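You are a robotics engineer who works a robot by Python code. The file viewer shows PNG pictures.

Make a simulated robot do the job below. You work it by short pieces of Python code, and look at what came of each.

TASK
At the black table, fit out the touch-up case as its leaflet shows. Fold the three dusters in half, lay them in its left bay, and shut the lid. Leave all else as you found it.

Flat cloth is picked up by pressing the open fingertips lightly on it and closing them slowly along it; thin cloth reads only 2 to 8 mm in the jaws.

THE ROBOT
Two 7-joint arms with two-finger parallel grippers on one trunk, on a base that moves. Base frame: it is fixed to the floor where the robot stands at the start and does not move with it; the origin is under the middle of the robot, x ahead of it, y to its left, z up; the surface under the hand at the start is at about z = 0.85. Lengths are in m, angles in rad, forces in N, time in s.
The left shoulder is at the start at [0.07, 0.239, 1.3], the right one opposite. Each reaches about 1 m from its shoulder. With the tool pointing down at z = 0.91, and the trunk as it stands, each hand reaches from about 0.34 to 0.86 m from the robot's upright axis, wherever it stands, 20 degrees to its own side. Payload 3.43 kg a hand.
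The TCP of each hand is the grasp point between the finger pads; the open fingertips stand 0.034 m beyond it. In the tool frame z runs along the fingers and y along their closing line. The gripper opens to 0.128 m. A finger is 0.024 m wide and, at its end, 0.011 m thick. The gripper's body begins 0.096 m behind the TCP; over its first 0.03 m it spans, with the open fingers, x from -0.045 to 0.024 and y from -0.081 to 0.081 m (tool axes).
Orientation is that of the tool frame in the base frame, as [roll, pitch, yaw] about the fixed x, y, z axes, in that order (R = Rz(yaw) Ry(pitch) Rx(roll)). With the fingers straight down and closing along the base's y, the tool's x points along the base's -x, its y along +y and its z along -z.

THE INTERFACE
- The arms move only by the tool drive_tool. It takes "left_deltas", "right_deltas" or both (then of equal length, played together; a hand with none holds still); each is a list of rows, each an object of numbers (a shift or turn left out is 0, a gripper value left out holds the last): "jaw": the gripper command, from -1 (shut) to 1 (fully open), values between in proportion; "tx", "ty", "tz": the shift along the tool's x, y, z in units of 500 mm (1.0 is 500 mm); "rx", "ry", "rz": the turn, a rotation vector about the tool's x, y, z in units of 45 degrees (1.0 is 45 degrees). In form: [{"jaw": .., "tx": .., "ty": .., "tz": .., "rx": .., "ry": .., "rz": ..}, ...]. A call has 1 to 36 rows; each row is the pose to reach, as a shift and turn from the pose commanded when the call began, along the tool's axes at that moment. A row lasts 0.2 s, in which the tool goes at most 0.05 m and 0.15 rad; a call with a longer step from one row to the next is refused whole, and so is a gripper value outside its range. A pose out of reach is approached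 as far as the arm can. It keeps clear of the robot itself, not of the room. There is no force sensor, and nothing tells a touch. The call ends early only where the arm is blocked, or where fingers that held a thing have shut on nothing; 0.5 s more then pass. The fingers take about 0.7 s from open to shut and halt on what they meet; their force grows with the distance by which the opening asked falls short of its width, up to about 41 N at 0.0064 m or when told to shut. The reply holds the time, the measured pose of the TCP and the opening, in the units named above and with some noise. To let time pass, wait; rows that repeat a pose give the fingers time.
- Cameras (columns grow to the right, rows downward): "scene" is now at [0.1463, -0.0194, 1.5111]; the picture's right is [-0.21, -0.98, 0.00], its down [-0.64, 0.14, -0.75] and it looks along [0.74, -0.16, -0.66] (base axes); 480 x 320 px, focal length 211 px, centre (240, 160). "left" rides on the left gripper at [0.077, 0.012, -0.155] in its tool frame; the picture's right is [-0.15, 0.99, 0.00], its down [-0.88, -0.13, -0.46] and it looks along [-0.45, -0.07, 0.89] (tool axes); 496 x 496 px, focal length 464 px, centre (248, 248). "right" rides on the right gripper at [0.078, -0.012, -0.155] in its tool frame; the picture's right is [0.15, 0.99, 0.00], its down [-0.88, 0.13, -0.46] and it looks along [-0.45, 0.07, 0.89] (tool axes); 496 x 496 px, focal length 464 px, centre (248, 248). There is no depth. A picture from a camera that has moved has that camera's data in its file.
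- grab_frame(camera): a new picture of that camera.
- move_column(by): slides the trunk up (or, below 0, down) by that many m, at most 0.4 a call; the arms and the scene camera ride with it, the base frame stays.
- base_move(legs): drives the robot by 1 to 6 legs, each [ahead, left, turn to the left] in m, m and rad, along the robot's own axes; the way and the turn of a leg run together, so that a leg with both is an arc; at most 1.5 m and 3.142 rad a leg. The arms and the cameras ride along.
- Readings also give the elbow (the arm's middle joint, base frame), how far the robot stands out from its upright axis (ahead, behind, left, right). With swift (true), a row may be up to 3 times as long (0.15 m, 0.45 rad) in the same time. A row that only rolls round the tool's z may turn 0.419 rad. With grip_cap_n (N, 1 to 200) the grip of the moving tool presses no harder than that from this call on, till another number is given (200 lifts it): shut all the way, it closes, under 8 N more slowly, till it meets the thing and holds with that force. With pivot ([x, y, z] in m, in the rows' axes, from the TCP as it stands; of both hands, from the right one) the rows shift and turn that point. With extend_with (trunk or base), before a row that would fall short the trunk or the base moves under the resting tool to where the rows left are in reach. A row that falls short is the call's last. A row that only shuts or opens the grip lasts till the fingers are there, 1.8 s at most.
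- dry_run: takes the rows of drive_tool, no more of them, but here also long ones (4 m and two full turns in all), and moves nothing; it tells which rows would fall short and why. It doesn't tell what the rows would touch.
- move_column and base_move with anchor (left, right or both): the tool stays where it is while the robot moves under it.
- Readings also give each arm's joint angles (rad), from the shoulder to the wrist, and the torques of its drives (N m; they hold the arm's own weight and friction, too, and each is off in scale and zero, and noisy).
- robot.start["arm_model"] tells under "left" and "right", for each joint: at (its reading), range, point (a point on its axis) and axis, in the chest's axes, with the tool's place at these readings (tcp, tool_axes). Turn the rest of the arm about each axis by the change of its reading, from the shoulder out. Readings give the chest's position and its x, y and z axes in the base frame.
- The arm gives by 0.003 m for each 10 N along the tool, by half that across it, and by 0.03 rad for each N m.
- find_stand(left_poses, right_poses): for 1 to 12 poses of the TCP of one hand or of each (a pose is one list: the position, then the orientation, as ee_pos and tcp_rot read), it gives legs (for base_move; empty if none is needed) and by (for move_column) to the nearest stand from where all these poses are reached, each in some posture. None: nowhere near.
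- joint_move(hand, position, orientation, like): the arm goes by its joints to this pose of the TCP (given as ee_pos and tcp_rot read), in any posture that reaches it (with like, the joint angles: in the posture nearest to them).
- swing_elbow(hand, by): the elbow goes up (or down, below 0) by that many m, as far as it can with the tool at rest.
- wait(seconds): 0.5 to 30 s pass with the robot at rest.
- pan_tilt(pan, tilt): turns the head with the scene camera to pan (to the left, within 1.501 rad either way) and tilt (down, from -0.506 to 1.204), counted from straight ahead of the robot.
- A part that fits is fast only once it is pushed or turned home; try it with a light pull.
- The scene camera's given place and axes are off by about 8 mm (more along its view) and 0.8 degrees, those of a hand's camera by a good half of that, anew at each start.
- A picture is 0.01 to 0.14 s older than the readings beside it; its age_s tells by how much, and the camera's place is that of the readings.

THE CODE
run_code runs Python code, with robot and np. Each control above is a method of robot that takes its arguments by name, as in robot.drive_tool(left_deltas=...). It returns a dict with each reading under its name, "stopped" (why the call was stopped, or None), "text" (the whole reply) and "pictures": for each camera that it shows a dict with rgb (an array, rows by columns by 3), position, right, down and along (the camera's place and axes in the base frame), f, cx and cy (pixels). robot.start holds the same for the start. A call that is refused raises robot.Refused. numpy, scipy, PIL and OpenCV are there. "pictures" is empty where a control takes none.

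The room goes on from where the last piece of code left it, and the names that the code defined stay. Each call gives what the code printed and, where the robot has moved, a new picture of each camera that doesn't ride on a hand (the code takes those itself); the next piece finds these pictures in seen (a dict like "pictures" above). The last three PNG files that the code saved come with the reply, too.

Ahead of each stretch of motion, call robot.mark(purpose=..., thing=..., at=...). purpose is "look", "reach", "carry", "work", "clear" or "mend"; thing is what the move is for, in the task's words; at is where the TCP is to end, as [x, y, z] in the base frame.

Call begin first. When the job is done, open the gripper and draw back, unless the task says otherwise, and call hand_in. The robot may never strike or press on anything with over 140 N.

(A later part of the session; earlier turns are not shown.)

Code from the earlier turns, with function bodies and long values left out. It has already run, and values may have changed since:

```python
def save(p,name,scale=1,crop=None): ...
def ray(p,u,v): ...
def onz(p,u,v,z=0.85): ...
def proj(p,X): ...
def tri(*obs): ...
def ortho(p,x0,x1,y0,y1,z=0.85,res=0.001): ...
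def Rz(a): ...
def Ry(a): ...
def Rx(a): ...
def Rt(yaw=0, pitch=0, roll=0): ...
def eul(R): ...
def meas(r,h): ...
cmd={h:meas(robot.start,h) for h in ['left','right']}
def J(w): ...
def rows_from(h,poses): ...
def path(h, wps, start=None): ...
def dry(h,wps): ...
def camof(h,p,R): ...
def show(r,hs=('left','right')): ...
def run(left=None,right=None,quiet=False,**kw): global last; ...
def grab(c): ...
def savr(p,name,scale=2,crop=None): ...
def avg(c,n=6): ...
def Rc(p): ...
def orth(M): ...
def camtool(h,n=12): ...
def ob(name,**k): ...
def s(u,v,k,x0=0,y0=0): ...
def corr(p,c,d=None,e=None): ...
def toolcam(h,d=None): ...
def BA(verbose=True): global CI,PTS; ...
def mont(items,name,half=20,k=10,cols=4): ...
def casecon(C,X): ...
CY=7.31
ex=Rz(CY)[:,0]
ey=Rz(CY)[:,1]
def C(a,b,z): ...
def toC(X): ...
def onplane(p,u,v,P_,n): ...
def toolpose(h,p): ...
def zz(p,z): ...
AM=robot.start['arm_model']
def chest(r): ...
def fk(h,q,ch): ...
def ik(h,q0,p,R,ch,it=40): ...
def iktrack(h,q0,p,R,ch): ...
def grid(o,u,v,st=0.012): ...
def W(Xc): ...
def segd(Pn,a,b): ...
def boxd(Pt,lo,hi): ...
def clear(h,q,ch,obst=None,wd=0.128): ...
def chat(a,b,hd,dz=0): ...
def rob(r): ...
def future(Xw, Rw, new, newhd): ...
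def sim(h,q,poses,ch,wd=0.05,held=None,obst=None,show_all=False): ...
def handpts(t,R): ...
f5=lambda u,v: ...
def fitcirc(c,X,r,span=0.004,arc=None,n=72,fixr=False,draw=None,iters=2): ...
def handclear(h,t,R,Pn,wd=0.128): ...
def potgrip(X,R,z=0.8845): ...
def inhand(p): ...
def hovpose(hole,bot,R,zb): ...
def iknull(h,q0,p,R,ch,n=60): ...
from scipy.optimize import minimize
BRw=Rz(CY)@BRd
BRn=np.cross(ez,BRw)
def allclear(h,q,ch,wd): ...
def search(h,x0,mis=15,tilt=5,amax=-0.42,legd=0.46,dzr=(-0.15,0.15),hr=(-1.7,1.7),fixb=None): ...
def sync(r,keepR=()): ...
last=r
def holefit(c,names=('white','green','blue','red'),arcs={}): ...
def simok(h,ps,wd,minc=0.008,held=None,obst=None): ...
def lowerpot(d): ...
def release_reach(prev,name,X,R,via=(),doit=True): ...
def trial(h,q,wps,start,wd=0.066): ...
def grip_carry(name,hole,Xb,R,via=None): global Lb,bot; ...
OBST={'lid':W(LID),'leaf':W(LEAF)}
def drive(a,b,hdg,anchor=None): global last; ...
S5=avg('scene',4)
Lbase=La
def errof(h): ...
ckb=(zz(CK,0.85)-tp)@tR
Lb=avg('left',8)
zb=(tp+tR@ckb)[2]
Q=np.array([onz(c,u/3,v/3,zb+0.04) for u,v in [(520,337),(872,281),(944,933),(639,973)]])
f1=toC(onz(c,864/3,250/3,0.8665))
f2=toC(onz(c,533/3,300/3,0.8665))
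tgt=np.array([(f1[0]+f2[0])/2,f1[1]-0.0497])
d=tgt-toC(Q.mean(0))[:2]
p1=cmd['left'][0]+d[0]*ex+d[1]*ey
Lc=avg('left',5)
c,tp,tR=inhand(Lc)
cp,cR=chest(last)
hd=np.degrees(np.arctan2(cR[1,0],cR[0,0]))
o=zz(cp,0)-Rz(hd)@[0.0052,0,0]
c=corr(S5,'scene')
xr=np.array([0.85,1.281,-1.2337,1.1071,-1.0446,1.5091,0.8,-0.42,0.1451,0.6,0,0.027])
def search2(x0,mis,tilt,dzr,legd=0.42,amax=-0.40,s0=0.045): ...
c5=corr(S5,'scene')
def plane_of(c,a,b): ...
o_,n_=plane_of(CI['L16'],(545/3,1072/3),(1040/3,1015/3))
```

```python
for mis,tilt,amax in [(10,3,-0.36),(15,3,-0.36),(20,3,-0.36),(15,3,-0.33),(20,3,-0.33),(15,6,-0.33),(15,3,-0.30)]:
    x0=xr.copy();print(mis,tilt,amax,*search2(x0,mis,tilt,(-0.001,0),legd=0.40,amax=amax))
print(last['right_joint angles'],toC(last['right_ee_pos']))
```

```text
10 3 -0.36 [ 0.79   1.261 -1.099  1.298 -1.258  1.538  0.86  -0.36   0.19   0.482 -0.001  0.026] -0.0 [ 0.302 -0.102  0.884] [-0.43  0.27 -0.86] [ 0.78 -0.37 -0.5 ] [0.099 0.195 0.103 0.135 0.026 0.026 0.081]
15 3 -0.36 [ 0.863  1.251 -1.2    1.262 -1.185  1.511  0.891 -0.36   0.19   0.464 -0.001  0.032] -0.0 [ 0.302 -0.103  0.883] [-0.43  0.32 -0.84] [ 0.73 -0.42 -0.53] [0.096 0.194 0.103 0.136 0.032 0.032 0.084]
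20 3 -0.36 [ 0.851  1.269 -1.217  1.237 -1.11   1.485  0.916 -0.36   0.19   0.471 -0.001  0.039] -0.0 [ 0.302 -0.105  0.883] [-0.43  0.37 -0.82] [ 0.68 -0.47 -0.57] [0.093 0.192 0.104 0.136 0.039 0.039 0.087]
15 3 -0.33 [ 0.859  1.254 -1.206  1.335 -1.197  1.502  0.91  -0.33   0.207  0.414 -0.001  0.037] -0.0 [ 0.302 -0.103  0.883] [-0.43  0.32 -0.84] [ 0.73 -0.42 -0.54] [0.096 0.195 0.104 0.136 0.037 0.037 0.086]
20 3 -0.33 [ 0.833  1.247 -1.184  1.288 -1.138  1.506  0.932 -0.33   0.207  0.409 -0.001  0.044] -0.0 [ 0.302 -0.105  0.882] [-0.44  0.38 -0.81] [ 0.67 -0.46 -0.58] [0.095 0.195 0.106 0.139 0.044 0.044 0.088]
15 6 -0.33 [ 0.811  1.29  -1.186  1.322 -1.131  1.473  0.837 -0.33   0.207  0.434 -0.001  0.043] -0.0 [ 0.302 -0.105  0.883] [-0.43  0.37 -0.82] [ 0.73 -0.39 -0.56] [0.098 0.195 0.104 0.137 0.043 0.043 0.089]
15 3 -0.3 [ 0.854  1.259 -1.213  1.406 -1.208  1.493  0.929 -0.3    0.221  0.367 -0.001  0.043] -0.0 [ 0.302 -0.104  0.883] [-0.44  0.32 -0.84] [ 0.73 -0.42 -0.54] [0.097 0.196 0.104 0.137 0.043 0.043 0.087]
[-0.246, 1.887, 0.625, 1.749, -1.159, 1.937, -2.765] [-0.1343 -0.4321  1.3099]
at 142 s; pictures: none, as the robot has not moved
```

```python
SB=(-0.35,0.195,26);chB=chat(*SB)
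RBr=Rt(CY+164-17,33)
print((Rz(-CY)@RBr).round(2))
tipB=C(0.333,-0.106,0.854)-0.048*BRw;gB=tipB-RBr@[0.008,0,0.034];print(toC(gB))
RACK=W(grid([-0.28,-0.54,0.99],[0.8,0,0],[0,-0.3,0],0.03));OB3=dict(OBST,rack=RACK)
def future2(Xw,Rw,S):
    cp,cR=chest(last);h=np.degrees(np.arctan2(cR[1,0],cR[0,0]));o=zz(cp,0)-Rz(h)@[0.0052,0,0];T=Rz(h)@Rz(CY+S[2]).T
    return o+T@(Xw-C(S[0],S[1],0)),T@Rw
st=(C(0.10,-0.28,1.08),Rt(CY+150,15),0)
Rp,RR=future2(st[0],st[1],SB);print(toC(Rp))
ps0=path('right',[dict(p=Rp,R=Rt(CY+60,5)),dict(R=RR)])
qa=sim('right',last['right_joint angles'],ps0,chest(last),obst=OB3)
win=[dict(p=C(0.24,-0.27,1.02),R=RBr),dict(p=C(0.30,-0.19,0.97)),dict(p=gB+[0,0,0.05]),dict(p=gB)]
qb=sim('right',qa,path('right',win,st),chB,wd=0.045,obst=OB3,show_all=True)
qbest=iktrack('right',np.array([0.851,1.269,-1.217,1.237,-1.11,1.485,0.916]),gB,RBr,chB)[0];print(qbest,clear('right',qbest,chB,OB3,0.045),toC(fk('right',qbest,chB)[2][3]),toC(fk('right',qb,chB)[2][3]))
```

```text
[[ 0.7  -0.54 -0.46]
 [-0.46 -0.84  0.3 ]
 [-0.54  0.   -0.84]]
[ 0.297  -0.0985  0.8869]
[-0.3682 -0.4896  1.08  ]
ikerr 0.8004 {'lid': ('body', 0.413, [-0.165, -0.441, 1.281]), 'leaf': ('upper', 0.883, [-0.165, -0.441, 1.281]), 'rack': ('fing', 0.029, [-0.368, -0.49, 1.08])} [-0.05  1.22  0.52  1.17 -1.26  1.98 -2.97]
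[ 0.135 -0.278  1.065] 0.789 {'lid': ('fing', 0.097), 'leaf': ('fing', 0.548), 'rack': ('body', 0.169)} [-0.   1.2  0.4  1.2 -1.3  2.  -3. ]
[ 0.17  -0.275  1.05 ] 0.86 {'lid': ('upper', 0.127), 'leaf': ('fing', 0.577), 'rack': ('body', 0.107)} [ 0.4  1.3 -0.1  0.8 -1.3  2.  -3. ]
[ 0.205 -0.272  1.035] 0.857 {'lid': ('upper', 0.106), 'leaf': ('fing', 0.573), 'rack': ('body', 0.106)} [ 0.5  1.2 -0.3  0.7 -1.4  2.  -3. ]
[ 0.24 -0.27  1.02] 0.939 {'lid': ('upper', 0.035), 'leaf': ('upper', 0.562), 'rack': ('body', 0.07)} [ 0.9  1.1 -0.7  0.2 -1.4  2.  -3. ]
[ 0.26  -0.243  1.003] 0.776 {'lid': ('fore', 0.104), 'leaf': ('fing', 0.532), 'rack': ('body', 0.179)} [ 0.5  1.3 -0.4  1.  -1.4  2.  -3. ]
[ 0.28  -0.217  0.987] 0.86 {'lid': ('upper', 0.012), 'leaf': ('fing', 0.515), 'rack': ('body', 0.158)} [ 0.8  1.1 -0.5  0.5 -1.5  2.  -3. ]
[ 0.3  -0.19  0.97] 0.729 {'lid': ('fore', 0.066), 'leaf': ('fing', 0.48), 'rack': ('fore', 0.224)} [ 0.5  1.2 -0.3  1.2 -1.5  2.  -3. ]
[ 0.299 -0.16   0.959] 0.732 {'lid': ('fore', 0.034), 'leaf': ('fing', 0.44), 'rack': ('fore', 0.235)} [ 0.6  1.1 -0.3  1.  -1.5  2.  -3. ]
[ 0.298 -0.129  0.948] 0.688 {'lid': ('fore', 0.028), 'leaf': ('fing', 0.416), 'rack': ('upper', 0.229)} [ 0.4  1.1 -0.2  1.3 -1.5  2.  -3. ]
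[ 0.297 -0.099  0.937] 0.663 {'lid': ('fore', 0.013), 'leaf': ('body', 0.386), 'rack': ('upper', 0.228)} [ 0.4  1.1 -0.2  1.4 -1.6  2.  -3. ]
[ 0.297 -0.099  0.912] 0.672 {'lid': ('fore', 0.014), 'leaf': ('body', 0.387), 'rack': ('upper', 0.225)} [ 0.4  1.1 -0.3  1.3 -1.6  1.9 -3. ]
[ 0.297 -0.099  0.887] 0.684 {'lid': ('fore', 0.014), 'leaf': ('body', 0.389), 'rack': ('upper', 0.226)} [ 0.4  1.1 -0.3  1.3 -1.6  1.9 -3. ]
ikerr 0.9391 {'lid': ('upper', 0.012, [0.28, -0.217, 0.987]), 'leaf': ('body', 0.386, [0.297, -0.099, 0.937]), 'rack': ('body', 0.07, [0.24, -0.27, 1.02])} [ 0.4   1.05 -0.34  1.31 -1.57  1.87 -2.97]
[ 0.8872  1.2525 -1.2353  1.3032 -1.1892  1.5252  0.9635] {'lid': ('fore', 0.028), 'leaf': ('body', 0.387), 'rack': ('upper', 0.262)} [ 0.1124 -0.2877  1.2056] [ 0.0819 -0.2682  1.1071]
at 142 s; pictures: none, as the robot has not moved
```

```python
st=(C(0.05,-0.23,1.15),Rt(CY+150,18),0)
qbest=iktrack('right',np.array([0.80,1.269,-1.15,1.237,-1.11,1.485,0.916]),gB,RBr,chB)[0];print(qbest,clear('right',qbest,chB,OB3,0.045))
win=[dict(p=C(0.17,-0.27,1.07),R=Rt(CY+148,28)),dict(p=C(0.27,-0.24,1.0),R=RBr),dict(p=C(0.305,-0.16,0.96)),dict(p=gB+[0,0,0.045]),dict(p=gB)]
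pin=path('right',win,st)
qq=qbest
for p,R,j in (pin[::-1]+[st]): qq,e=iktrack('right',qq,p,R,chB)
qpre=qq;print('pre',qpre,toC(fk('right',qpre,chB)[2][3]))
qb=sim('right',qpre,pin,chB,wd=0.045,obst=OB3,show_all=True)
Rp,RR=future2(st[0],st[1],SB);print(toC(Rp),clear('right',qpre,chest(last),OB3))
for s_ in np.linspace(0,1,6):
    ch_=chat(-0.5286+(SB[0]+0.5286)*s_,0.148+(SB[1]-0.148)*s_,-3.2+29.2*s_);print(clear('right',qpre,ch_,OB3))
```

```text
[ 0.8462  1.2475 -1.1746  1.3032 -1.2085  1.5413  0.9698] {'lid': ('fore', 0.028), 'leaf': ('body', 0.387), 'rack': ('upper', 0.259)}
pre [ 0.9783  2.2161 -1.1162  2.2052 -1.0458  1.5153  0.979 ] [-0.1923 -0.3948  1.4419]
[ 0.08 -0.24  1.13] 0.0 {'lid': ('body', 0.05), 'leaf': ('body', 0.595), 'rack': ('fing', 0.287)} [ 1.   2.1 -1.1  2.1 -1.1  1.5  0.9]
[ 0.11 -0.25  1.11] 0.0 {'lid': ('body', 0.032), 'leaf': ('body', 0.588), 'rack': ('fing', 0.271)} [ 0.9  2.  -1.2  2.  -1.1  1.5  0.9]
[ 0.14 -0.26  1.09] 0.0 {'lid': ('body', 0.025), 'leaf': ('body', 0.583), 'rack': ('body', 0.249)} [ 0.9  2.  -1.2  1.8 -1.1  1.6  0.9]
[ 0.17 -0.27  1.07] 0.0 {'lid': ('body', 0.023), 'leaf': ('body', 0.582), 'rack': ('body', 0.225)} [ 0.9  1.9 -1.2  1.7 -1.1  1.6  0.8]
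[ 0.203 -0.26   1.047] 0.0 {'lid': ('fing', 0.036), 'leaf': ('body', 0.562), 'rack': ('body', 0.216)} [ 0.9  1.7 -1.2  1.6 -1.1  1.6  0.8]
[ 0.237 -0.25   1.023] 0.0 {'lid': ('plug', 0.057), 'leaf': ('body', 0.545), 'rack': ('body', 0.209)} [ 0.9  1.6 -1.1  1.4 -1.1  1.7  0.8]
[ 0.27 -0.24  1.  ] 0.0 {'lid': ('plug', 0.086), 'leaf': ('body', 0.531), 'rack': ('body', 0.206)} [ 0.9  1.5 -1.1  1.3 -1.1  1.7  0.8]
[ 0.282 -0.213  0.987] 0.0 {'lid': ('fing', 0.082), 'leaf': ('body', 0.503), 'rack': ('body', 0.227)} [ 0.9  1.5 -1.1  1.3 -1.2  1.7  0.8]
[ 0.293 -0.187  0.973] 0.0 {'lid': ('fore', 0.074), 'leaf': ('body', 0.476), 'rack': ('body', 0.248)} [ 0.9  1.4 -1.1  1.3 -1.2  1.7  0.9]
[ 0.305 -0.16   0.96 ] 0.0 {'lid': ('fore', 0.06), 'leaf': ('body', 0.449), 'rack': ('fore', 0.26)} [ 0.9  1.3 -1.1  1.3 -1.2  1.7  0.9]
[ 0.301 -0.129  0.946] 0.0 {'lid': ('fore', 0.044), 'leaf': ('body', 0.418), 'rack': ('upper', 0.263)} [ 0.9  1.3 -1.1  1.3 -1.2  1.7  1. ]
[ 0.297 -0.099  0.932] 0.0 {'lid': ('fore', 0.028), 'leaf': ('body', 0.387), 'rack': ('upper', 0.262)} [ 0.9  1.3 -1.1  1.4 -1.2  1.6  1. ]
[ 0.297 -0.099  0.909] 0.0 {'lid': ('fore', 0.028), 'leaf': ('body', 0.387), 'rack': ('upper', 0.259)} [ 0.9  1.3 -1.1  1.3 -1.2  1.6  1. ]
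[ 0.297 -0.099  0.887] 0.0 {'lid': ('fore', 0.028), 'leaf': ('body', 0.387), 'rack': ('upper', 0.257)} [ 0.8  1.2 -1.2  1.3 -1.2  1.5  1. ]
ikerr 0.0 {'lid': ('body', 0.023, [0.17, -0.27, 1.07]), 'leaf': ('body', 0.387, [0.297, -0.099, 0.932]), 'rack': ('body', 0.206, [0.27, -0.24, 1.0])} [ 0.83  1.25 -1.15  1.3  -1.22  1.55  0.97]
[-0.3876 -0.4216  1.15  ] {'lid': ('fing', 0.54), 'leaf': ('upper', 0.883), 'rack': ('fing', 0.201)}
{'lid': ('fing', 0.538), 'leaf': ('upper', 0.88), 'rack': ('fing', 0.203)}
{'lid': ('fing', 0.445), 'leaf': ('upper', 0.826), 'rack': ('fing', 0.176)}
{'lid': ('fing', 0.354), 'leaf': ('upper', 0.772), 'rack': ('fing', 0.177)}
{'lid': ('fing', 0.264), 'leaf': ('upper', 0.717), 'rack': ('fing', 0.201)}
{'lid': ('body', 0.171), 'leaf': ('fing', 0.646), 'rack': ('fing', 0.232)}
{'lid': ('body', 0.084), 'leaf': ('fing', 0.57), 'rack': ('fing', 0.27)}
at 142 s; pictures: none, as the robot has not moved
```

```python
p1=cmd['left'][0].copy()
Lp,LR=future2(C(-0.06,0.62,1.10),Rt(CY+26),SB);print(toC(Lp))
w=[dict(p=p1+[0,0,0.001],j=J(0.051)),dict(n=1),dict(p=zz(p1,0.985),v=0.03),dict(p=C(-0.06,0.0,1.04)),dict(p=Lp,R=LR)]
ps=path('left',w);simok('left',ps,0.051)
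robot.mark(purpose="clear",thing="cork block",at=Lp.tolist())
run(left=ps)
robot.mark(purpose="reach",thing="brush",at=gB.tolist())
try:
    r=robot.joint_move(hand='right',position=Rp.tolist(),orientation=eul(RR).tolist(),like=qpre.tolist());last=r
    cmd['right']=(Rp.copy(),RR.copy());show(r)
except robot.Refused as e: print('refused',e)
S6=avg('scene',4);save(S6,'s.png',3)
```

```text
[-0.0701  0.3745  1.1   ]
sim: ikerr 0.0001 worst (0.168, 'lid', 'body', [-0.062, 0.068, 1.051]) [ 1.62  0.97 -1.53  2.31  1.65 -1.61  1.34]
t 146.2 stopped: None
left pos [0.4565 0.2577 1.1004] err [0.0008 0.0008 0.0004] roterr [ 0.002  0.002 -0.   ] grip 0.0509 elbow [0.324, 0.572, 1.321] 
   q [1.648, 0.97, -1.536, 2.32, 1.669, -1.609, 1.351] tq [19.69, -0.47, 10.94, -1.24, 0.0, -0.06, -0.09]
t 151.8 stopped: None
left pos [0.4564 0.2577 1.1   ] err [ 0.0007  0.0008 -0.    ] roterr [-0.002  0.002 -0.   ] grip 0.0509 elbow [0.326, 0.571, 1.321] 
   q [1.646, 0.967, -1.539, 2.314, 1.665, -1.611, 1.349] tq [19.85, -0.91, 11.7, -1.27, 0.03, 0.11, -0.05]
right pos [ 0.2415 -0.5732  1.1503] err [-0.0006 -0.      0.0003] roterr [-0.004  0.    -0.   ] grip 0.1279 elbow [-0.046, -0.63, 1.444] 
   q [0.979, 2.227, -1.117, 2.201, -1.044, 1.518, 0.963] tq [-3.39, 13.85, 5.15, -3.61, 0.17, 0.22, 0.12]
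at 152 s; pictures: scene, s.png
```

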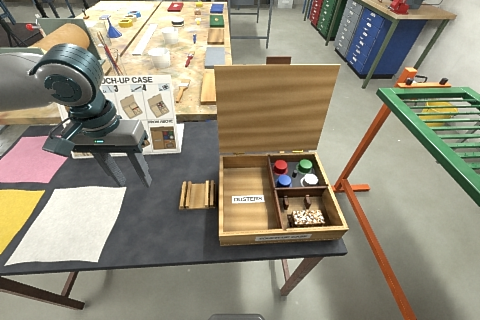

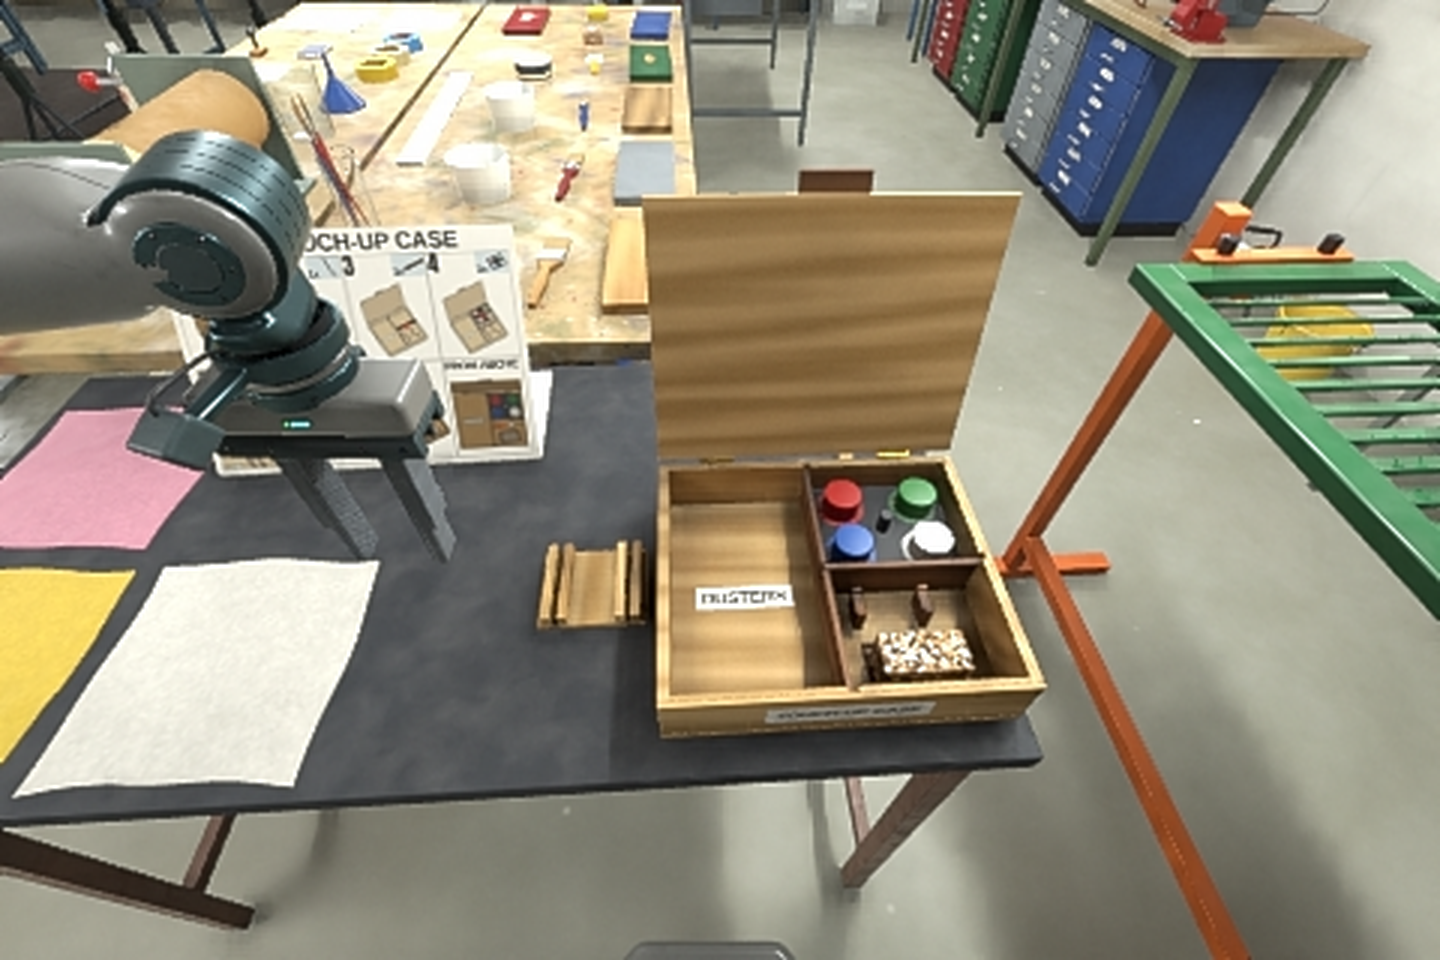

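```python
drive(*SB)
show(last)
print(toC(cmd['right'][0]))
win=[dict(p=C(0.15,-0.295,1.08),R=Rt(CY+148,26),j=J(0.05)),dict(p=C(0.27,-0.25,1.0),R=RBr),dict(p=C(0.305,-0.165,0.965),v=0.035)]
ps=path('right',win);simok('right',ps,0.1,minc=0.02,obst=OB3)
dry('right',ps+path('right',[dict(p=gB+[0,0,0.04]),dict(p=gB)],ps[-1]))
```

```text
t 154.1 base [-0.3464  0.1951  0.    ] 26.150735235640074 [0.5, 0.3, 0.64, 0.69] stopped None
t 154.1 stopped: None
left pos [0.4368 0.5005 1.0991] err [0.0002 0.0017 0.    ] roterr [-0.002  0.001 -0.   ] grip 0.0509 elbow [0.169, 0.709, 1.32] 
   q [1.644, 0.965, -1.539, 2.313, 1.665, -1.611, 1.349] tq [20.94, -0.33, 11.59, -0.56, 0.21, -0.03, -0.07]
right pos [ 0.6552 -0.3292  1.1501] err [-0.0003 -0.0003  0.0004] roterr [-0.004  0.    -0.   ] grip 0.1279 elbow [0.43, -0.521, 1.444] 
   q [0.979, 2.225, -1.117, 2.199, -1.044, 1.517, 0.962] tq [-3.29, 15.34, 5.02, -2.6, 0.32, 0.17, 0.07]
[ 0.0535 -0.2319  1.1497]
sim: ikerr 0.0 worst (0.033, 'lid', 'fing', [0.18, -0.284, 1.06]) [ 0.92  1.35 -1.12  1.26 -1.19  1.71  0.9 ]
every row is in reach
at 154 s; pictures: scene
```

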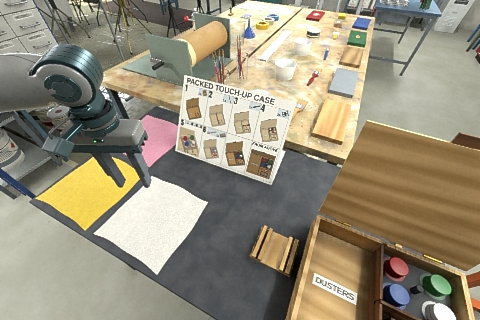

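```python
run(right=ps)
Ra=avg('right',6);save(Ra,'r.png',3)
print(clear('right',last['right_joint angles'],chest(last),OB3,0.05))
qq,e=iktrack('right',np.array(last['right_joint angles']),gB,RBr,chest(last));print(qq,clear('right',qq,chest(last),OB3,0.05))
S7=avg('scene',4)
```

```text
t 157.2 stopped: None
right pos [ 0.8956 -0.2312  0.9652] err [-0.0008 -0.0006  0.0002] roterr [-0.003  0.005 -0.003] grip 0.0497 elbow [0.702, -0.41, 1.242] 
   q [0.935, 1.375, -1.141, 1.295, -1.182, 1.702, 0.906] tq [9.25, 17.02, 6.02, 0.44, 0.41, 0.36, 0.07]
{'lid': ('fore', 0.063), 'leaf': ('body', 0.455), 'rack': ('fore', 0.26)}
[ 0.8592  1.2518 -1.1839  1.3091 -1.2049  1.5408  0.9747] {'lid': ('fore', 0.028), 'leaf': ('body', 0.387), 'rack': ('upper', 0.257)}
at 157 s; pictures: scene, r.png
```

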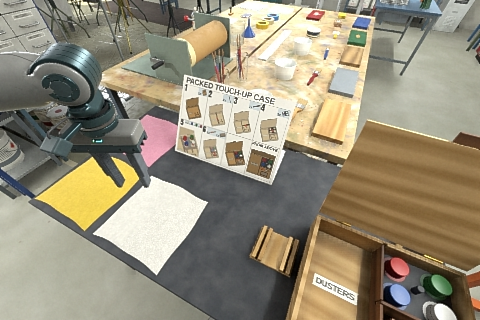

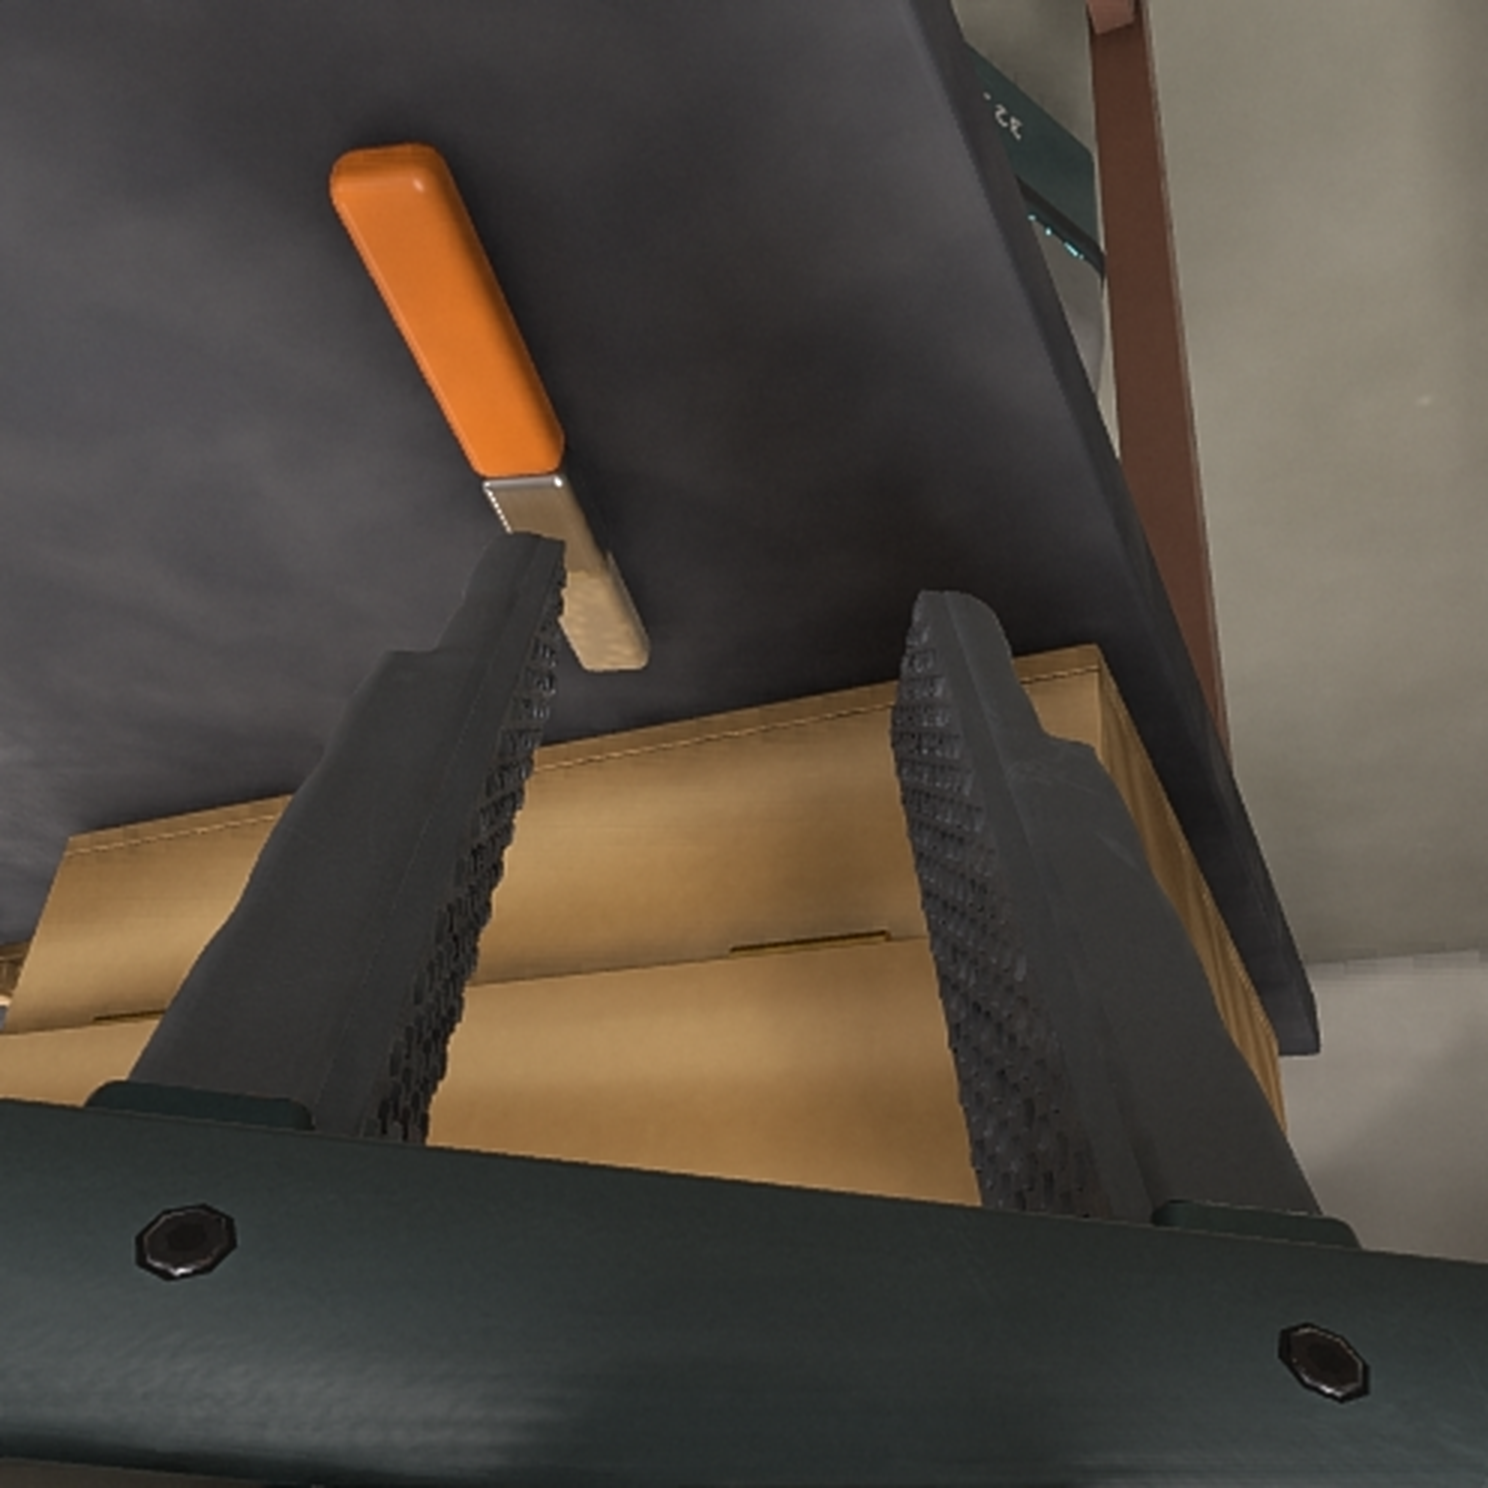

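```python
c=corr(Ra,'right')
print('case corners',toC(onz(c,1096/3,644/3,0.85)),toC(onz(c,70/3,837/3,0.85)))
for z in [0.858,0.862,0.866]:
    a=onz(c,386/3,172/3,z);b=onz(c,521/3,476/3,z);e=onz(c,616/3,670/3,z)
    print(z,toC(a),toC(b),toC(e),np.linalg.norm(a-e),np.degrees(np.arctan2(*(a-e)[[1,0]]))-CY)
cl=CI['L16']
print('tri handle/ferrule top',toC(tri((c,521/3,476/3),(cl,637/3,485/3),(CI['L17'],303/3,628/3))[0]),'bristle top',toC(tri((c,616/3,670/3),(cl,468/3,482/3))[0]))
print('width',np.linalg.norm(onz(c,331/3,190/3,0.857)-onz(c,447/3,168/3,0.857)))
print('L17 heights',[toC(onplane(CI['L17'],u/3,v/3,C(0.265,-0.073,0),BRn)) for u,v in [(320,580),(320,622)]])
```

```text
case corners [ 0.146  -0.1783  0.85  ] [0.1471 0.1852 0.85  ]
0.858 [ 0.3307 -0.1048  0.858 ] [ 0.2584 -0.0834  0.858 ] [ 0.1862 -0.0644  0.858 ] 0.15003056165057133 -15.621851691931273
0.862 [ 0.3329 -0.1076  0.862 ] [ 0.262  -0.0866  0.862 ] [ 0.1914 -0.068   0.862 ] 0.14693197962903198 -15.621851691931283
0.866 [ 0.335  -0.1103  0.866 ] [ 0.2657 -0.0898  0.866 ] [ 0.1965 -0.0716  0.866 ] 0.14383339760749264 -15.621851691931287
tri handle/ferrule top [ 0.2608 -0.0859  0.8612] bristle top [ 0.1892 -0.0671  0.8612]
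width 0.021695949754150033
L17 heights [array([ 0.2674, -0.0737,  0.8553]), array([ 0.2675, -0.0738,  0.8663])]
at 157 s; pictures: none, as the robot has not moved
```

```python
BRw=Rz(CY-15.6)[:,0];tipB=C(0.3338,-0.1083,0.853)-0.047*BRw;gB=tipB-RBr@[0.012,0,0.034];print(toC(gB))
ps=path('right',[dict(p=gB+[0,0,0.04],v=0.03),dict(p=gB,v=0.015)]);simok('right',ps,0.05,minc=0.018,obst=OB3)
run(right=ps)
Rb=avg('right',5);save(Rb,'r.png',2)
print(clear('right',last['right_joint angles'],chest(last),OB3,0.05))
```

```text
[ 0.2956 -0.1003  0.8881]
sim: ikerr 0.0 worst (0.029, 'lid', 'fore', [0.296, -0.1, 0.888]) [ 0.86  1.26 -1.18  1.31 -1.2   1.54  0.97]
t 159.0 stopped: None
right pos [ 0.8787 -0.1681  0.8878] err [-0.0002 -0.0006 -0.0003] roterr [-0.005  0.002 -0.003] grip 0.0497 elbow [0.716, -0.383, 1.204] 
   q [0.845, 1.269, -1.169, 1.333, -1.206, 1.539, 0.977] tq [9.87, 18.38, 5.06, 0.78, 0.42, 0.17, 0.08]
{'lid': ('fore', 0.03), 'leaf': ('body', 0.39), 'rack': ('upper', 0.255)}
at 159 s; pictures: scene, r.png
```

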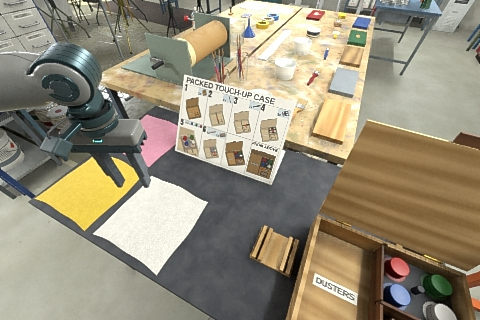

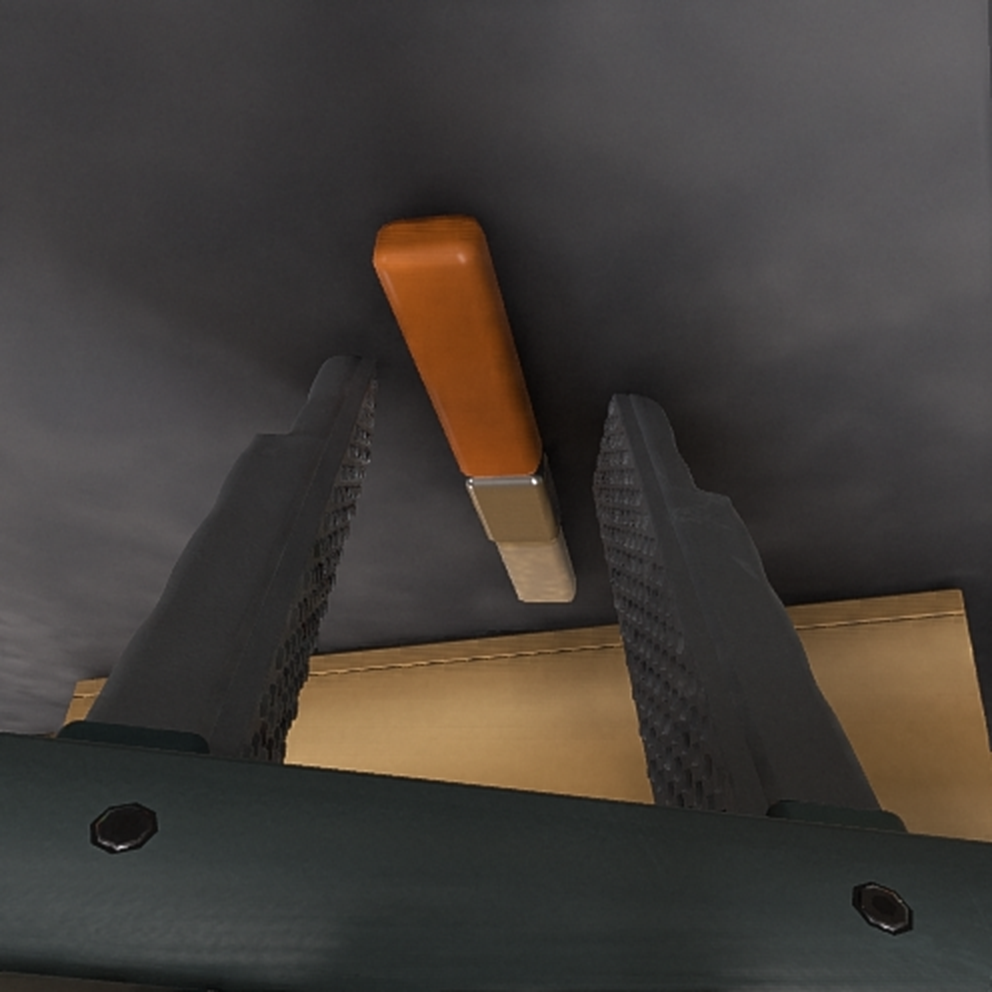

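```python
cb=corr(Rb,'right');tp,tR=toolpose('right',Rb)
X,e=tri((corr(Ra,'right'),521/3,476/3),(cb,504/2,476/2));print(toC(X),e,'tip corner',toC(tp+tR@[0.012,0,0.034]))
print('case corner',toC(tri((corr(Ra,'right'),1096/3,644/3),(cb,962/2,590/2))[0]))
dz=np.clip((X[2]-0.0105)-(tp+tR@[0.012,0,0.034])[2],-0.003,0);print(dz)
run(right=[dict(p=gB+[0,0,dz]),dict(j=-1,n=2)],grip_cap_n=25)
Rc_=avg('right',5);save(Rc_,'r.png',2)
```

```text
[ 0.2606 -0.0855  0.8602] [0.0003, 0.0003] tip corner [ 0.288  -0.0965  0.8527]
case corner [ 0.1517 -0.1796  0.8539]
-0.0029944859723406436
t 161.3 stopped: None
right pos [ 0.8779 -0.168   0.8853] err [-0.001  -0.0005  0.0002] roterr [-0.005 -0.003 -0.003] grip 0.019 elbow [0.716, -0.382, 1.202] 
   q [0.84, 1.265, -1.169, 1.328, -1.204, 1.538, 0.972] tq [9.03, 19.12, 4.83, 1.58, 0.51, 0.18, 0.05]
at 161 s; pictures: scene, r.png
```

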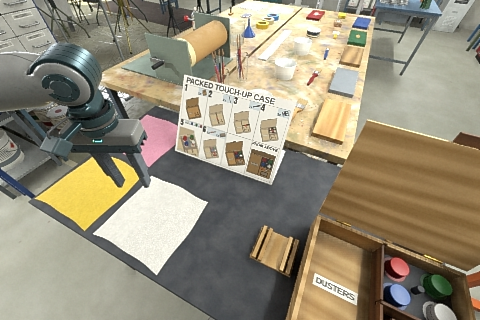

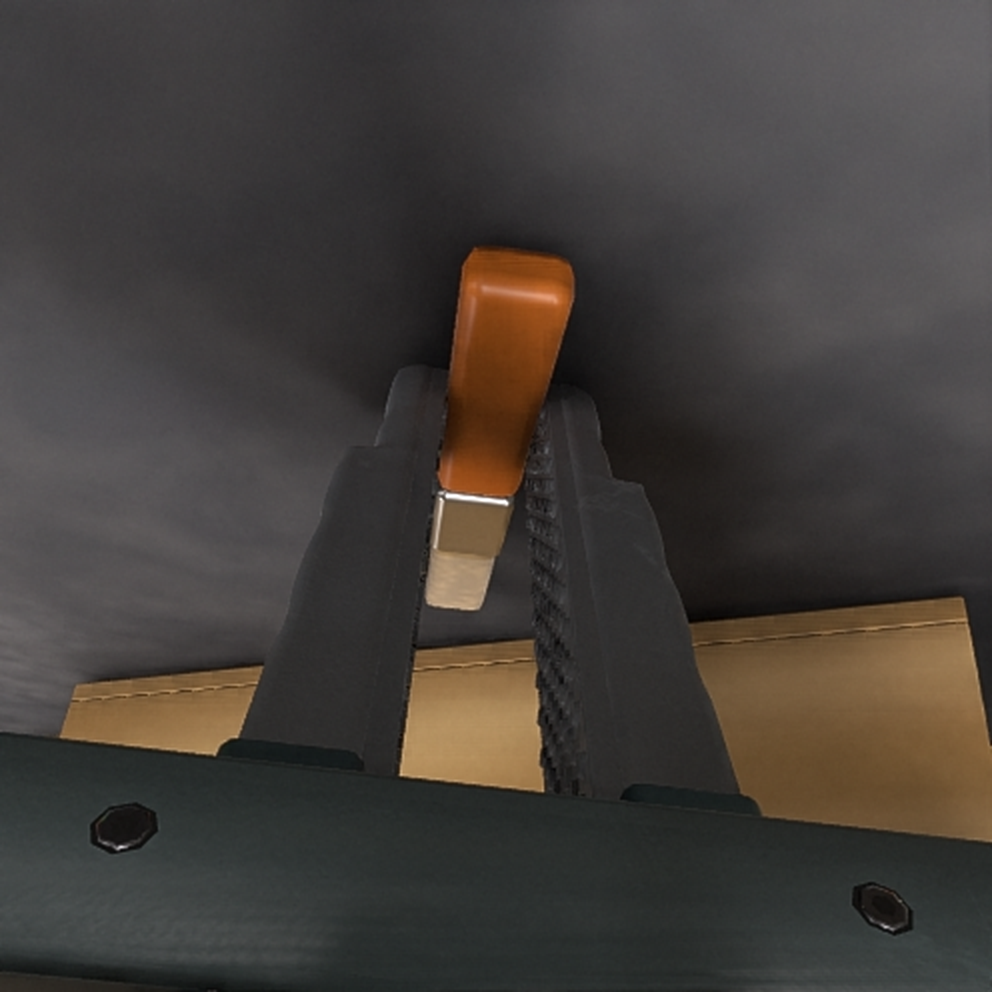

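```python
tp,tR=toolpose('right',Rc_);cb=corr(Rc_,'right')
hb=[onz(cb,519/2,290/2,0.860),onz(cb,475/2,494/2,0.860),onz(cb,452/2,608/2,0.860)];print([((x-tp)@tR).round(4) for x in hb],[toC(x) for x in hb])
Rl=Rz(CY+147);heldB=(tR.T@Rl,tR.T@(zz((hb[0]+hb[2])/2,0.856)-tp),[0.078,0.011,0.007])
g=cmd['right'][0].copy()
wout=[dict(p=g+[0,0,0.03],v=0.015),dict(p=C(0.305,-0.16,0.96),v=0.035),dict(p=C(0.30,-0.33,1.04))]
ps=path('right',wout)
qa=sim('right',last['right_joint angles'],ps,chest(last),wd=0.02,held=heldB,obst=OB3)
SW=(-0.55,0.58,0);ql=np.array(last['left_joint angles'])
for s_ in np.linspace(0,1,9):
    ch_=chat(-0.3464+(SW[0]+0.3464)*s_,0.195+(SW[1]-0.195)*s_,26.15*(1-s_));t,R_,_,_=fk('right',qa,ch_)
    hc=boxd(((OBST['lid']-t)@R_-heldB[1])@heldB[0],-np.array(heldB[2]),heldB[2]).min()
    print(toC(t).round(2),clear('right',qa,ch_,OB3,0.02),round(hc,3),clear('left',ql,ch_,OB3)['leaf'])
RBp=Rt(CY-90,33);t,R_,_,_=fk('right',qa,ch_)
wp=[dict(p=C(-0.12,-0.10,1.04),R=Rt(CY+200,33)),dict(p=C(-0.035,-0.05,1.01),R=RBp),dict(p=C(-0.0315,-0.05,0.925))]
qb=sim('right',qa,path('right',wp,(t,R_,-1)),ch_,wd=0.02,held=heldB,obst=OB3)
```

```text
[array([ 0.0382, -0.    ,  0.0053]), array([-0.0227, -0.0004,  0.0448]), array([-0.0831, -0.0003,  0.0841])] [array([ 0.3188, -0.1163,  0.86  ]), array([ 0.258 , -0.0768,  0.86  ]), array([ 0.1974, -0.0379,  0.86  ])]
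ikerr 0.0061 {'lid': ('held', 0.026, [0.303, -0.228, 0.992]), 'leaf': ('held', 0.371, [0.296, -0.1, 0.895]), 'rack': ('body', 0.154, [0.3, -0.33, 1.04])} [ 1.09  1.43 -1.16  0.88 -1.31  1.98  0.51]
[ 0.31 -0.33  1.04] {'lid': ('fore', 0.135), 'leaf': ('upper', 0.602), 'rack': ('body', 0.158)} 0.078 ('fing', 0.328)
[ 0.25 -0.32  1.04] {'lid': ('fing', 0.115), 'leaf': ('upper', 0.61), 'rack': ('cam', 0.163)} 0.055 ('fing', 0.333)
[ 0.19 -0.3   1.04] {'lid': ('body', 0.081), 'leaf': ('body', 0.613), 'rack': ('cam', 0.168)} 0.067 ('fing', 0.339)
[ 0.13 -0.29  1.04] {'lid': ('body', 0.057), 'leaf': ('body', 0.614), 'rack': ('cam', 0.175)} 0.091 ('fing', 0.346)
[ 0.07 -0.27  1.04] {'lid': ('body', 0.075), 'leaf': ('body', 0.618), 'rack': ('cam', 0.183)} 0.121 ('fing', 0.355)
[ 0.01 -0.25  1.04] {'lid': ('body', 0.106), 'leaf': ('fing', 0.625), 'rack': ('cam', 0.194)} 0.157 ('fing', 0.364)
[-0.06 -0.23  1.04] {'lid': ('body', 0.152), 'leaf': ('fing', 0.633), 'rack': ('cam', 0.208)} 0.205 ('fing', 0.374)
[-0.12 -0.2   1.04] {'lid': ('body', 0.211), 'leaf': ('fing', 0.647), 'rack': ('cam', 0.224)} 0.264 ('fing', 0.386)
[-0.19 -0.18  1.04] {'lid': ('body', 0.274), 'leaf': ('fing', 0.667), 'rack': ('cam', 0.244)} 0.328 ('fing', 0.399)
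ikerr 0.0086 {'lid': ('body', 0.115, [-0.031, -0.05, 0.925]), 'leaf': ('cam', 0.372, [-0.031, -0.05, 0.925]), 'rack': ('cam', 0.26, [-0.185, -0.17, 1.042])} [ 1.43  1.23 -1.88  1.74 -2.19  1.48 -0.9 ]
at 161 s; pictures: none, as the robot has not moved
```

```python
wout=[dict(p=g+[0,0,0.03],v=0.015),dict(p=C(0.31,-0.16,0.96),v=0.035),dict(p=C(0.31,-0.25,0.995),R=Rt(CY+147,28)),dict(p=C(0.295,-0.33,1.03),R=Rt(CY+147,22))]
ps=path('right',wout)
qa=sim('right',last['right_joint angles'],ps,chest(last),wd=0.02,held=heldB,obst=OB3)
simok('right',ps,0.02,minc=0.02,obst=OB3)
for s_ in np.linspace(0,1,9):
    ch_=chat(-0.3464+(SW[0]+0.3464)*s_,0.195+(SW[1]-0.195)*s_,26.15*(1-s_));t,R_,_,_=fk('right',qa,ch_)
    hc=boxd(((OBST['lid']-t)@R_-heldB[1])@heldB[0],-np.array(heldB[2]),heldB[2]).min()
    print(clear('right',qa,ch_,OB3,0.02)['lid'],round(hc,3),end='; ')
robot.mark(purpose="carry",thing="brush",at=C(-0.0315,-0.05,0.925).tolist())
run(right=ps)
Rd=avg('right',3);save(Rd,'r.png',2)
S8=avg('scene',4);save(S8,'s.png',3)
```

```text
ikerr 0.0001 {'lid': ('fore', 0.029, [0.296, -0.1, 0.895]), 'leaf': ('held', 0.371, [0.296, -0.1, 0.895]), 'rack': ('body', 0.162, [0.295, -0.33, 1.03])} [ 0.96  1.57 -1.11  1.17 -1.29  1.75  0.63]
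sim: ikerr 0.0001 worst (0.029, 'lid', 'fore', [0.296, -0.1, 0.895]) [ 0.96  1.57 -1.11  1.17 -1.29  1.75  0.63]
('plug', 0.136) 0.083; ('plug', 0.099) 0.059; ('body', 0.06) 0.068; ('body', 0.049) 0.093; ('body', 0.076) 0.124; ('body', 0.111) 0.161; ('body', 0.163) 0.21; ('body', 0.223) 0.268; ('body', 0.288) 0.332; t 164.0 stopped: None
right pos [ 0.9063 -0.3958  1.0307] err [-0.0012 -0.0003  0.0007] roterr [-0.003  0.003  0.002] grip 0.019 elbow [0.648, -0.462, 1.298] 
   q [0.918, 1.593, -1.079, 1.194, -1.278, 1.733, 0.635] tq [5.5, 20.64, 5.85, -0.61, 0.18, 0.3, 0.08]
at 164 s; pictures: scene, r.png, s.png
```

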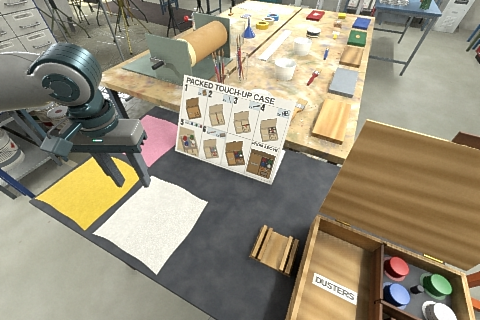

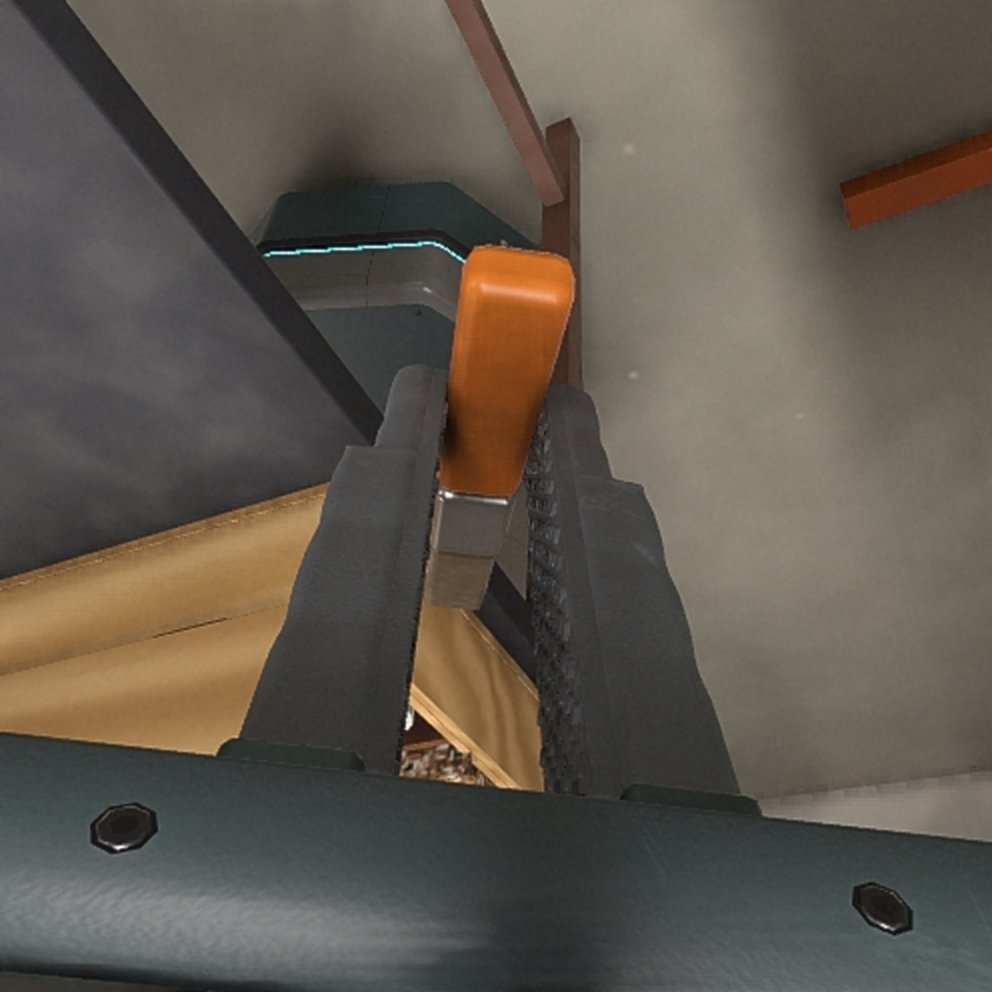

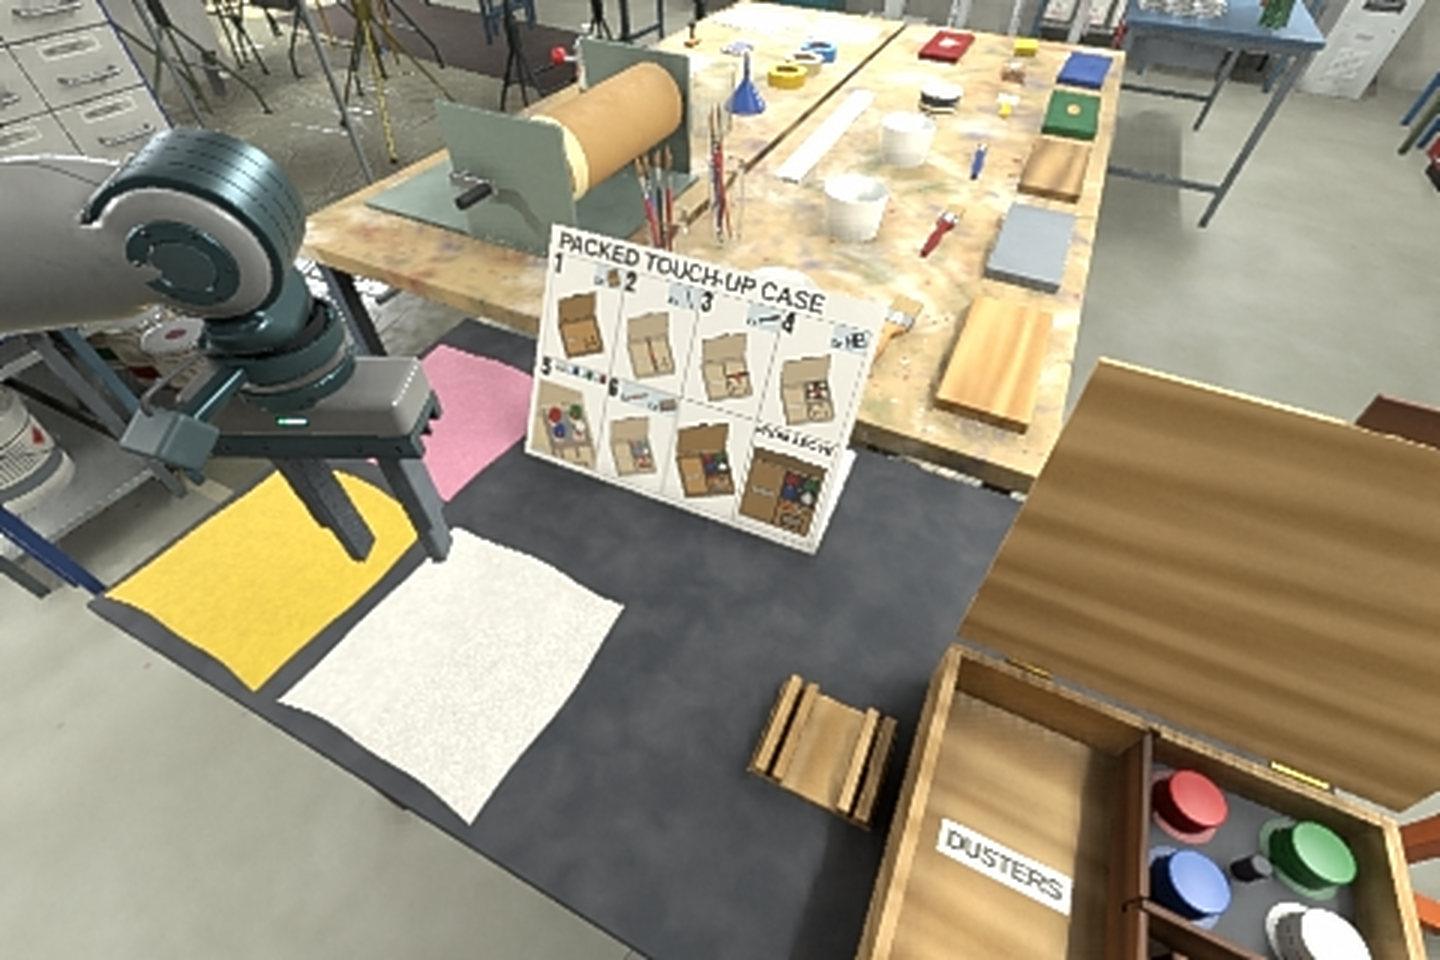

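```python
c8=corr(S8,'scene');print('shelf foot',toC(onz(c8,100/3,595/3,0.0)),toC(onz(c8,40/3,595/3,0.0)),'table left',toC(onz(c8,88/3,603/3)))
drive(*SW)
S9=avg('scene',4);save(S9,'s.png',3)
show(last)
```

```text
shelf foot [-0.1271  2.1352  0.    ] [-0.1979  2.2769  0.    ] table left [-0.1921  1.0652  0.85  ]
t 167.1 base [-0.5459  0.576   0.    ] -0.26261911989087405 [0.49, 0.3, 0.64, 0.89] stopped None
t 167.1 stopped: None
left pos [0.3687 0.7035 1.0998] err [-0.0002  0.0007  0.0007] roterr [-0.  0.  0.] grip 0.0509 elbow [0.222, 1.009, 1.32] 
   q [1.649, 0.969, -1.538, 2.316, 1.669, -1.613, 1.351] tq [19.93, -0.9, 11.69, -2.01, 0.01, 0.2, -0.04]
right pos [ 0.3937 -0.3083  1.0311] err [-0.0013  0.0002  0.0007] roterr [-0.004  0.004  0.002] grip 0.019 elbow [0.133, -0.254, 1.298] 
   q [0.918, 1.593, -1.079, 1.194, -1.278, 1.733, 0.634] tq [5.54, 20.33, 5.22, -1.2, 0.23, 0.33, 0.03]
at 167 s; pictures: scene, s.png
```

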